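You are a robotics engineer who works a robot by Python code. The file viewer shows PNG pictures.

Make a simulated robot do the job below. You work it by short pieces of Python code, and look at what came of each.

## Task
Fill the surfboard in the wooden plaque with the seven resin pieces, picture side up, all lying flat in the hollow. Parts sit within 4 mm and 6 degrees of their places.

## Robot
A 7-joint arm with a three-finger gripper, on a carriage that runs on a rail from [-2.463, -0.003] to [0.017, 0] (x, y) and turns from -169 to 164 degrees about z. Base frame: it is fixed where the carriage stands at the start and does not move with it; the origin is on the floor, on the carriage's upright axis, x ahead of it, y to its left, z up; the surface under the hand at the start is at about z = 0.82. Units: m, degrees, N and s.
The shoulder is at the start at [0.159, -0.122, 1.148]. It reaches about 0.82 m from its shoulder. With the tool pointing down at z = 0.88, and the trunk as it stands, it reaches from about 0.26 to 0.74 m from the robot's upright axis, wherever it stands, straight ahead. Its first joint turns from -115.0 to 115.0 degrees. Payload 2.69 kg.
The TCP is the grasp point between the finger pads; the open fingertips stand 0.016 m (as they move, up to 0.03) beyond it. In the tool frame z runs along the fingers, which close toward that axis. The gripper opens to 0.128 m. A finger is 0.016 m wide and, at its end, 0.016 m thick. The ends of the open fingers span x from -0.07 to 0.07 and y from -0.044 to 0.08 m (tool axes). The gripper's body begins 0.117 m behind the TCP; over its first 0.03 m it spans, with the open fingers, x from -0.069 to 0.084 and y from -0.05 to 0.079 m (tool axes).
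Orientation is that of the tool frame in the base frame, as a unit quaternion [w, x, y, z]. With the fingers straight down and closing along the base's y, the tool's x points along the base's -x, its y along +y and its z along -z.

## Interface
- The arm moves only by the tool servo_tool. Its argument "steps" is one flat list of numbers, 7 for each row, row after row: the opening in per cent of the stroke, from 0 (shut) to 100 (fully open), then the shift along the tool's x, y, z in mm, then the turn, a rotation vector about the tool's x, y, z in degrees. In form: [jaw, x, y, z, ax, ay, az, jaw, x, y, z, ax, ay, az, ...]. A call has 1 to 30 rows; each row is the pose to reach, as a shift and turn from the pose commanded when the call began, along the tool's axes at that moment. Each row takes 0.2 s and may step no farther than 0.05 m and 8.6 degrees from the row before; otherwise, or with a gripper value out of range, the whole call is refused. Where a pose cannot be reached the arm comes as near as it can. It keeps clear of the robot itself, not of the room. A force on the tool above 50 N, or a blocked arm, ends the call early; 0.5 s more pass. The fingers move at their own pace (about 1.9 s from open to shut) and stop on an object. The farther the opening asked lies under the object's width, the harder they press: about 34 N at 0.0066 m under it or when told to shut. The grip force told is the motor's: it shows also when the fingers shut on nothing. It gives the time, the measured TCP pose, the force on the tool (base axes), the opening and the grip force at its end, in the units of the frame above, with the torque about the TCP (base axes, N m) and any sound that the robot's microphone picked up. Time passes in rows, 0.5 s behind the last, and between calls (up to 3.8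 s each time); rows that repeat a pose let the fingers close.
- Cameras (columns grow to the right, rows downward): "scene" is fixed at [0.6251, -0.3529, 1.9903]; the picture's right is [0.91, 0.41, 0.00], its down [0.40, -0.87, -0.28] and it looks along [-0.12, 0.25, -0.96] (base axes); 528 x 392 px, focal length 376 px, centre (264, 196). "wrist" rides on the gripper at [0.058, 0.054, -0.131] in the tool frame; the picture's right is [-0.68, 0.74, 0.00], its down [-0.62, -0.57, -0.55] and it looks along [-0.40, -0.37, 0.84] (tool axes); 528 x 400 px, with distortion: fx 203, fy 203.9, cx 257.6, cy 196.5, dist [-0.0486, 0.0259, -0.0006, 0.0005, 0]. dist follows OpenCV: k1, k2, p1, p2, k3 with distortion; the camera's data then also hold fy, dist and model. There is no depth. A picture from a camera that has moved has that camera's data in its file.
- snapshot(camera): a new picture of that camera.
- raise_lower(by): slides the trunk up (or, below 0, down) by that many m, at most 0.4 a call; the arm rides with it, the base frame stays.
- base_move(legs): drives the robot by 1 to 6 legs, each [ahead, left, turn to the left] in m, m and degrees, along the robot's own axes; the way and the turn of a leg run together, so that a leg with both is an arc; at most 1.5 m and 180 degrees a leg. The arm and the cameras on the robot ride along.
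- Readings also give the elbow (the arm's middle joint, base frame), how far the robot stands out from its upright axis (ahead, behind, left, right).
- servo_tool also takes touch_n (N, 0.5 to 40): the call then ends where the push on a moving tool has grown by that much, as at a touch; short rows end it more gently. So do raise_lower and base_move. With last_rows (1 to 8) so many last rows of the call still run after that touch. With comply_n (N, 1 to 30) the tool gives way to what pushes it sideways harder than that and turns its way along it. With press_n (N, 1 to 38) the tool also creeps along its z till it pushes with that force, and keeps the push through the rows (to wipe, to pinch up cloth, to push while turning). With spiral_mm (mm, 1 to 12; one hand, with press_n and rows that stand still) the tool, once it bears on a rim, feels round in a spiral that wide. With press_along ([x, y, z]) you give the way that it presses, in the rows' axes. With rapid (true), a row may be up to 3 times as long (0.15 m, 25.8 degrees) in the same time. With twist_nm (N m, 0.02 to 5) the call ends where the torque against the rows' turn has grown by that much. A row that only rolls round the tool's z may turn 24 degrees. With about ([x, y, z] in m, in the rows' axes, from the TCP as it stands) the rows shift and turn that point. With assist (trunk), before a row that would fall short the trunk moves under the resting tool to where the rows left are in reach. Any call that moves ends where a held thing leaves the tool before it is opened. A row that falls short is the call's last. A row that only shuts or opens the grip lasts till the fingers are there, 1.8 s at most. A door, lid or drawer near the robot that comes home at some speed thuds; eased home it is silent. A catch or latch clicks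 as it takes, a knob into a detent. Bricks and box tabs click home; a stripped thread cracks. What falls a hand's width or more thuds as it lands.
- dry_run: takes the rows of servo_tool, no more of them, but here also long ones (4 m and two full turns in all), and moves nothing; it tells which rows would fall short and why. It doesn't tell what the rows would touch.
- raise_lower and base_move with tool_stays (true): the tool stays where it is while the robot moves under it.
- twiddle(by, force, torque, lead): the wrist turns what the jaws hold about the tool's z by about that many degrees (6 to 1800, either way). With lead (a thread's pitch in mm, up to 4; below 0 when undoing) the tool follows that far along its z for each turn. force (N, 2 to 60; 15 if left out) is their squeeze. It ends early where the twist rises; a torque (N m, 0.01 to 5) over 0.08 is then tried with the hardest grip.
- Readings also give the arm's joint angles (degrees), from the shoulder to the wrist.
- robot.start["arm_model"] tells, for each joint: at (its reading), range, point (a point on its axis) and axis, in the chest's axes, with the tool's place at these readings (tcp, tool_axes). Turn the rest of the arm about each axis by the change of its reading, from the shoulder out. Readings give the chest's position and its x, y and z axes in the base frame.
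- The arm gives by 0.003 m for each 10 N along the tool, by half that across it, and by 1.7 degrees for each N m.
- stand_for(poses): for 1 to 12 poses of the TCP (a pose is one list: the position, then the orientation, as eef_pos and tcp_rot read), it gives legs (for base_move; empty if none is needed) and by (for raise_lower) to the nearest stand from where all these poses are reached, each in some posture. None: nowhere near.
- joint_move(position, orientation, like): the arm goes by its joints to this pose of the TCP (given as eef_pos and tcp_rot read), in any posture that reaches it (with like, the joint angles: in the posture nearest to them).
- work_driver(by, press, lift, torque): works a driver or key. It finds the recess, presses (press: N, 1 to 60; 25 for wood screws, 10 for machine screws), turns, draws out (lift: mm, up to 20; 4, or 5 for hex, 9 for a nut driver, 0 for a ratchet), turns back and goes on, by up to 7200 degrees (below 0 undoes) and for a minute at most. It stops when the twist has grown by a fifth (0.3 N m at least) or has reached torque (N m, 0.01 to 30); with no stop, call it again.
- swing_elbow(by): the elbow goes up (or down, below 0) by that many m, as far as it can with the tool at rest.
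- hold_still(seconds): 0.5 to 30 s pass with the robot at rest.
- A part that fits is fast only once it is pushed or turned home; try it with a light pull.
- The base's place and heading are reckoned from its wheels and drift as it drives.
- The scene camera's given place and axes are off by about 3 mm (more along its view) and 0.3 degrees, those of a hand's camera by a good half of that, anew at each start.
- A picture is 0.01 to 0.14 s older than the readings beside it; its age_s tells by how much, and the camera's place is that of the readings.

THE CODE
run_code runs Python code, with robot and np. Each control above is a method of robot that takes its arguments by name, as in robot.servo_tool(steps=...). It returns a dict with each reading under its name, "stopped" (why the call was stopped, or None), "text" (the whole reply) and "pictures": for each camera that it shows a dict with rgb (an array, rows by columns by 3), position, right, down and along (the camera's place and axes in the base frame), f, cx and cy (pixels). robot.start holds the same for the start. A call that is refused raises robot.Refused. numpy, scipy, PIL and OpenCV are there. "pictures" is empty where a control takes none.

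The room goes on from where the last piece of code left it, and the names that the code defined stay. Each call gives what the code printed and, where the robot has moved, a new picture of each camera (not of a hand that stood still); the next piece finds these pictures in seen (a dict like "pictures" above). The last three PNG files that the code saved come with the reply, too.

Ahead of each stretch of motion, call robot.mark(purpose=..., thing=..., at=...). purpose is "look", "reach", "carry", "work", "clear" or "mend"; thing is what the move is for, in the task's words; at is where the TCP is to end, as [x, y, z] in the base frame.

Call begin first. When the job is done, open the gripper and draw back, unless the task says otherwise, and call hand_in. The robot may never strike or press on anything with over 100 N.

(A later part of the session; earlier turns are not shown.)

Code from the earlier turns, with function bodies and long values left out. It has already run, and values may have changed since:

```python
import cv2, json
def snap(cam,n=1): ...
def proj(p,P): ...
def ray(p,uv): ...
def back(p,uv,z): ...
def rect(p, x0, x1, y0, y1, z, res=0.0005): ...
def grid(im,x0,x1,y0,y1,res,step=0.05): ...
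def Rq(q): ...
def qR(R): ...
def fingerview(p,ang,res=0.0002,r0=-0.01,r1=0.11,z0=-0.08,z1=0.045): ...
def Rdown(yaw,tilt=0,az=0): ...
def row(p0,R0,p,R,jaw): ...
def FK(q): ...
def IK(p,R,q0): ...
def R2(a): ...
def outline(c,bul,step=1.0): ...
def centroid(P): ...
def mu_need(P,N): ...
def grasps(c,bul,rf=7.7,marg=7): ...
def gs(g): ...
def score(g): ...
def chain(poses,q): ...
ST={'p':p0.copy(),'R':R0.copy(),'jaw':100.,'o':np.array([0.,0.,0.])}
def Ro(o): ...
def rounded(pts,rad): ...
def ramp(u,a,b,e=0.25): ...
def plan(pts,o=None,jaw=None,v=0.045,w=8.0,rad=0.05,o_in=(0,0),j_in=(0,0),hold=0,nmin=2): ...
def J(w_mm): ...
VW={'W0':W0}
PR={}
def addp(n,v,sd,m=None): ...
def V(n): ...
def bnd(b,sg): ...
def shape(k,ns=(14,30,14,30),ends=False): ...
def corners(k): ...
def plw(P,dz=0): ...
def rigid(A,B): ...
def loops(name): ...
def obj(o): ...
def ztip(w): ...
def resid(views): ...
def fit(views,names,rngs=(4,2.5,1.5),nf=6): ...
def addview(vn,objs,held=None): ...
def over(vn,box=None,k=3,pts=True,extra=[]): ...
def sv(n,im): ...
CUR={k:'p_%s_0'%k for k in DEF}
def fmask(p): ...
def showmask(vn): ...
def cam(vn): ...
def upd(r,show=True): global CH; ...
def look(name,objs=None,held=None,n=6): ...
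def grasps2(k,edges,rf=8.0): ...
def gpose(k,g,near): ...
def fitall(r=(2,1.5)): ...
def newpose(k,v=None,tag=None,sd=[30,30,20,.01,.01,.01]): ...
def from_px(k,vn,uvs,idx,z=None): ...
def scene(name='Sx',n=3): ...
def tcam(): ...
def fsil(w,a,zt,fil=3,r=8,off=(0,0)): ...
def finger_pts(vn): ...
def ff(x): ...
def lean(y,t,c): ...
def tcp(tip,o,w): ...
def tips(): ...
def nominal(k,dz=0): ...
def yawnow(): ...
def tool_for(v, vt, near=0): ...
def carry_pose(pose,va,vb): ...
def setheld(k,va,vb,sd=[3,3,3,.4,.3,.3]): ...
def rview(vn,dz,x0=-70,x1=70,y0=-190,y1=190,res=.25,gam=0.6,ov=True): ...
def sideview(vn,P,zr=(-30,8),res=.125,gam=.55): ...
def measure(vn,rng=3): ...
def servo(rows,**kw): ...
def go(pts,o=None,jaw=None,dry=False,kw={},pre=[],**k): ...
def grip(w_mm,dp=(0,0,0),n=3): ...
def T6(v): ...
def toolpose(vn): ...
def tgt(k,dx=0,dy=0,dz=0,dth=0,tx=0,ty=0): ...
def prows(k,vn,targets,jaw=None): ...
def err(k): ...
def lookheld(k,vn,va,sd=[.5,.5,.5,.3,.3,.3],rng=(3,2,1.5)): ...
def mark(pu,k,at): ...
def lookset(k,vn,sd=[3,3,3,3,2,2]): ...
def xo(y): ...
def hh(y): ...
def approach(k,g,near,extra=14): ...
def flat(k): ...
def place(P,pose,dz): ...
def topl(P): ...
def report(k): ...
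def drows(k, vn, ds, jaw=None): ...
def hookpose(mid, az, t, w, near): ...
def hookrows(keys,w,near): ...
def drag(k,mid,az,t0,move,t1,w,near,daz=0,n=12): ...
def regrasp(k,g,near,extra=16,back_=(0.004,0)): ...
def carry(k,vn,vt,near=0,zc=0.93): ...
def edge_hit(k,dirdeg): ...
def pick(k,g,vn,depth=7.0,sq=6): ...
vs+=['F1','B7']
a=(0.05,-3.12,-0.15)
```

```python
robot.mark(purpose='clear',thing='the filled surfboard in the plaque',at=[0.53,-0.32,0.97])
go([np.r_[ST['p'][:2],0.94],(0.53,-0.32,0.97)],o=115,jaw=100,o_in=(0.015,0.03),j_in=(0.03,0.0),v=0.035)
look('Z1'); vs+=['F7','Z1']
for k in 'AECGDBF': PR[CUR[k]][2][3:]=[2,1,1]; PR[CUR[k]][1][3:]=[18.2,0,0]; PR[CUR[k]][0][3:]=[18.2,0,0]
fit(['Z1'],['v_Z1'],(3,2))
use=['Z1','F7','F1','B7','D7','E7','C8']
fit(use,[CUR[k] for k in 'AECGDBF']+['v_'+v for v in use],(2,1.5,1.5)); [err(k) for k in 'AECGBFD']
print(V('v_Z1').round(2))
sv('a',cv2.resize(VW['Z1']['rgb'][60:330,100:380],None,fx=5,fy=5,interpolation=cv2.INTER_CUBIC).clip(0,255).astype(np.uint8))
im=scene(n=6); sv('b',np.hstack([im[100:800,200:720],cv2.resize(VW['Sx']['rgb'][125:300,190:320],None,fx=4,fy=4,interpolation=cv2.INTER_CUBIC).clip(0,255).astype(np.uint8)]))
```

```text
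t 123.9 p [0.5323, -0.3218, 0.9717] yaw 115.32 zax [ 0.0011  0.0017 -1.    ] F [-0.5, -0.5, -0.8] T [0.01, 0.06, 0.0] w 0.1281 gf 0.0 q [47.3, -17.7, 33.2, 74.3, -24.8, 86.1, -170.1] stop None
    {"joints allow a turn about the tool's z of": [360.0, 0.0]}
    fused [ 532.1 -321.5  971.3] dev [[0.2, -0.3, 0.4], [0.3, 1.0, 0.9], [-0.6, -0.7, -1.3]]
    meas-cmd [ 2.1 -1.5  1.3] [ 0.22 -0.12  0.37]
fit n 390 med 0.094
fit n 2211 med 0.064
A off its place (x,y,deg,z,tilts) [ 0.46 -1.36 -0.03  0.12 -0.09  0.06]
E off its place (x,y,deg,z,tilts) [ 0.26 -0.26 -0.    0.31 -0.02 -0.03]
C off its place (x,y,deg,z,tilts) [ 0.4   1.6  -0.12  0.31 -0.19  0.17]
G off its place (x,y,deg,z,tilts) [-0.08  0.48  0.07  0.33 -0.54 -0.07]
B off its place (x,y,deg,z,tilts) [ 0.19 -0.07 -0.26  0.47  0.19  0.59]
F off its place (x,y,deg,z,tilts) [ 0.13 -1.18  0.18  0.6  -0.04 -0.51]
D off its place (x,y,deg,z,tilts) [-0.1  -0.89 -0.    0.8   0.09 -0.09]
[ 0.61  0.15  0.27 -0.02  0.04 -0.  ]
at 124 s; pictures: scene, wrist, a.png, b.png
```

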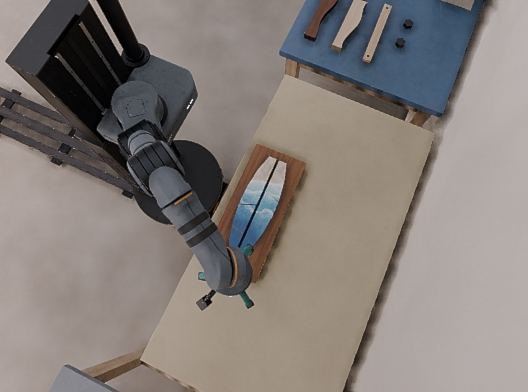

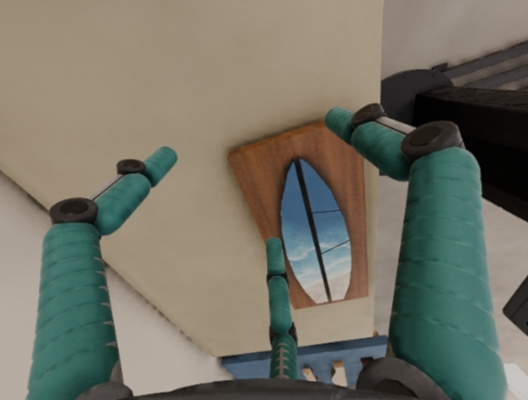

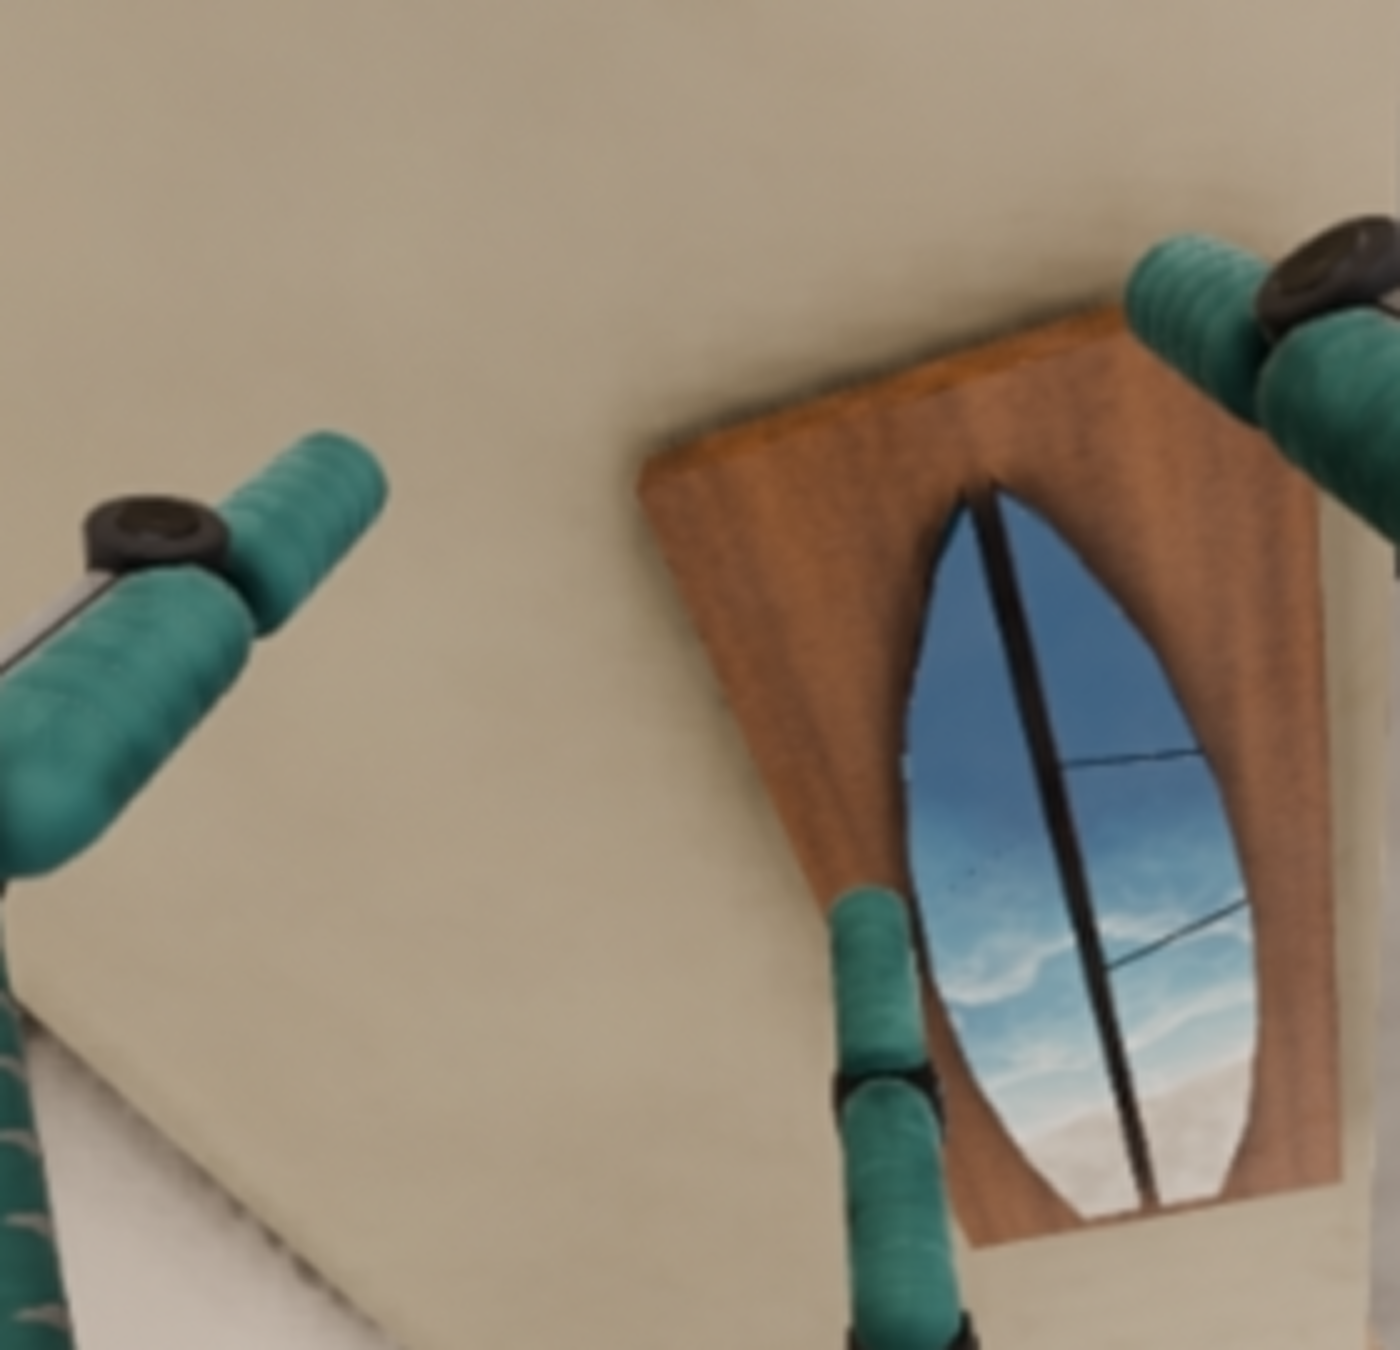

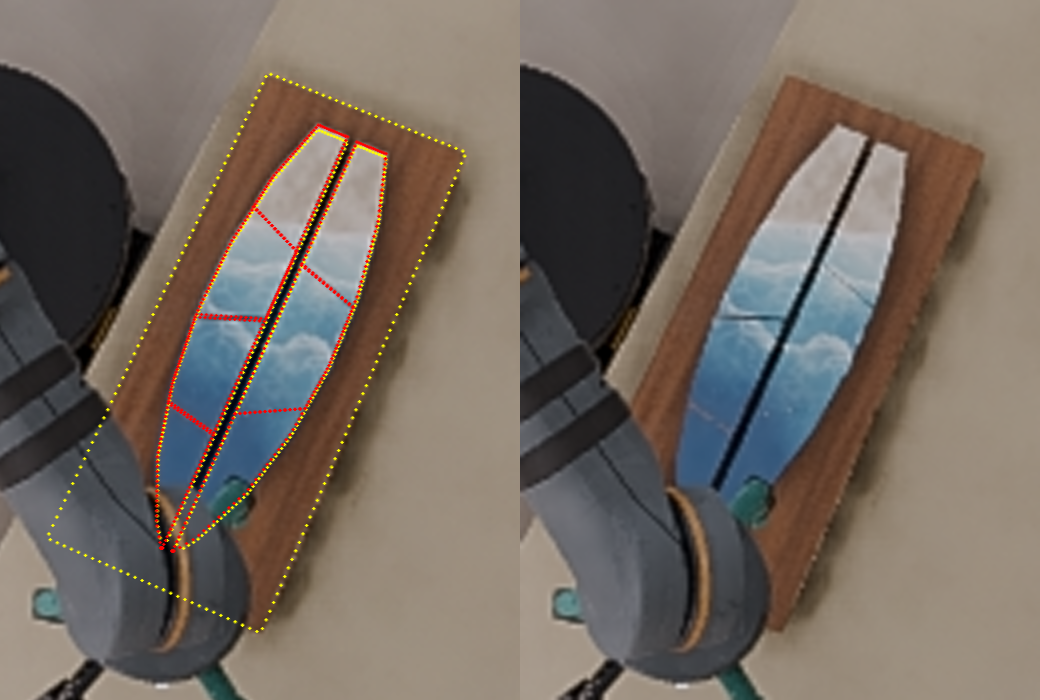

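Request:
hand_in()

```text
Handed in.
```

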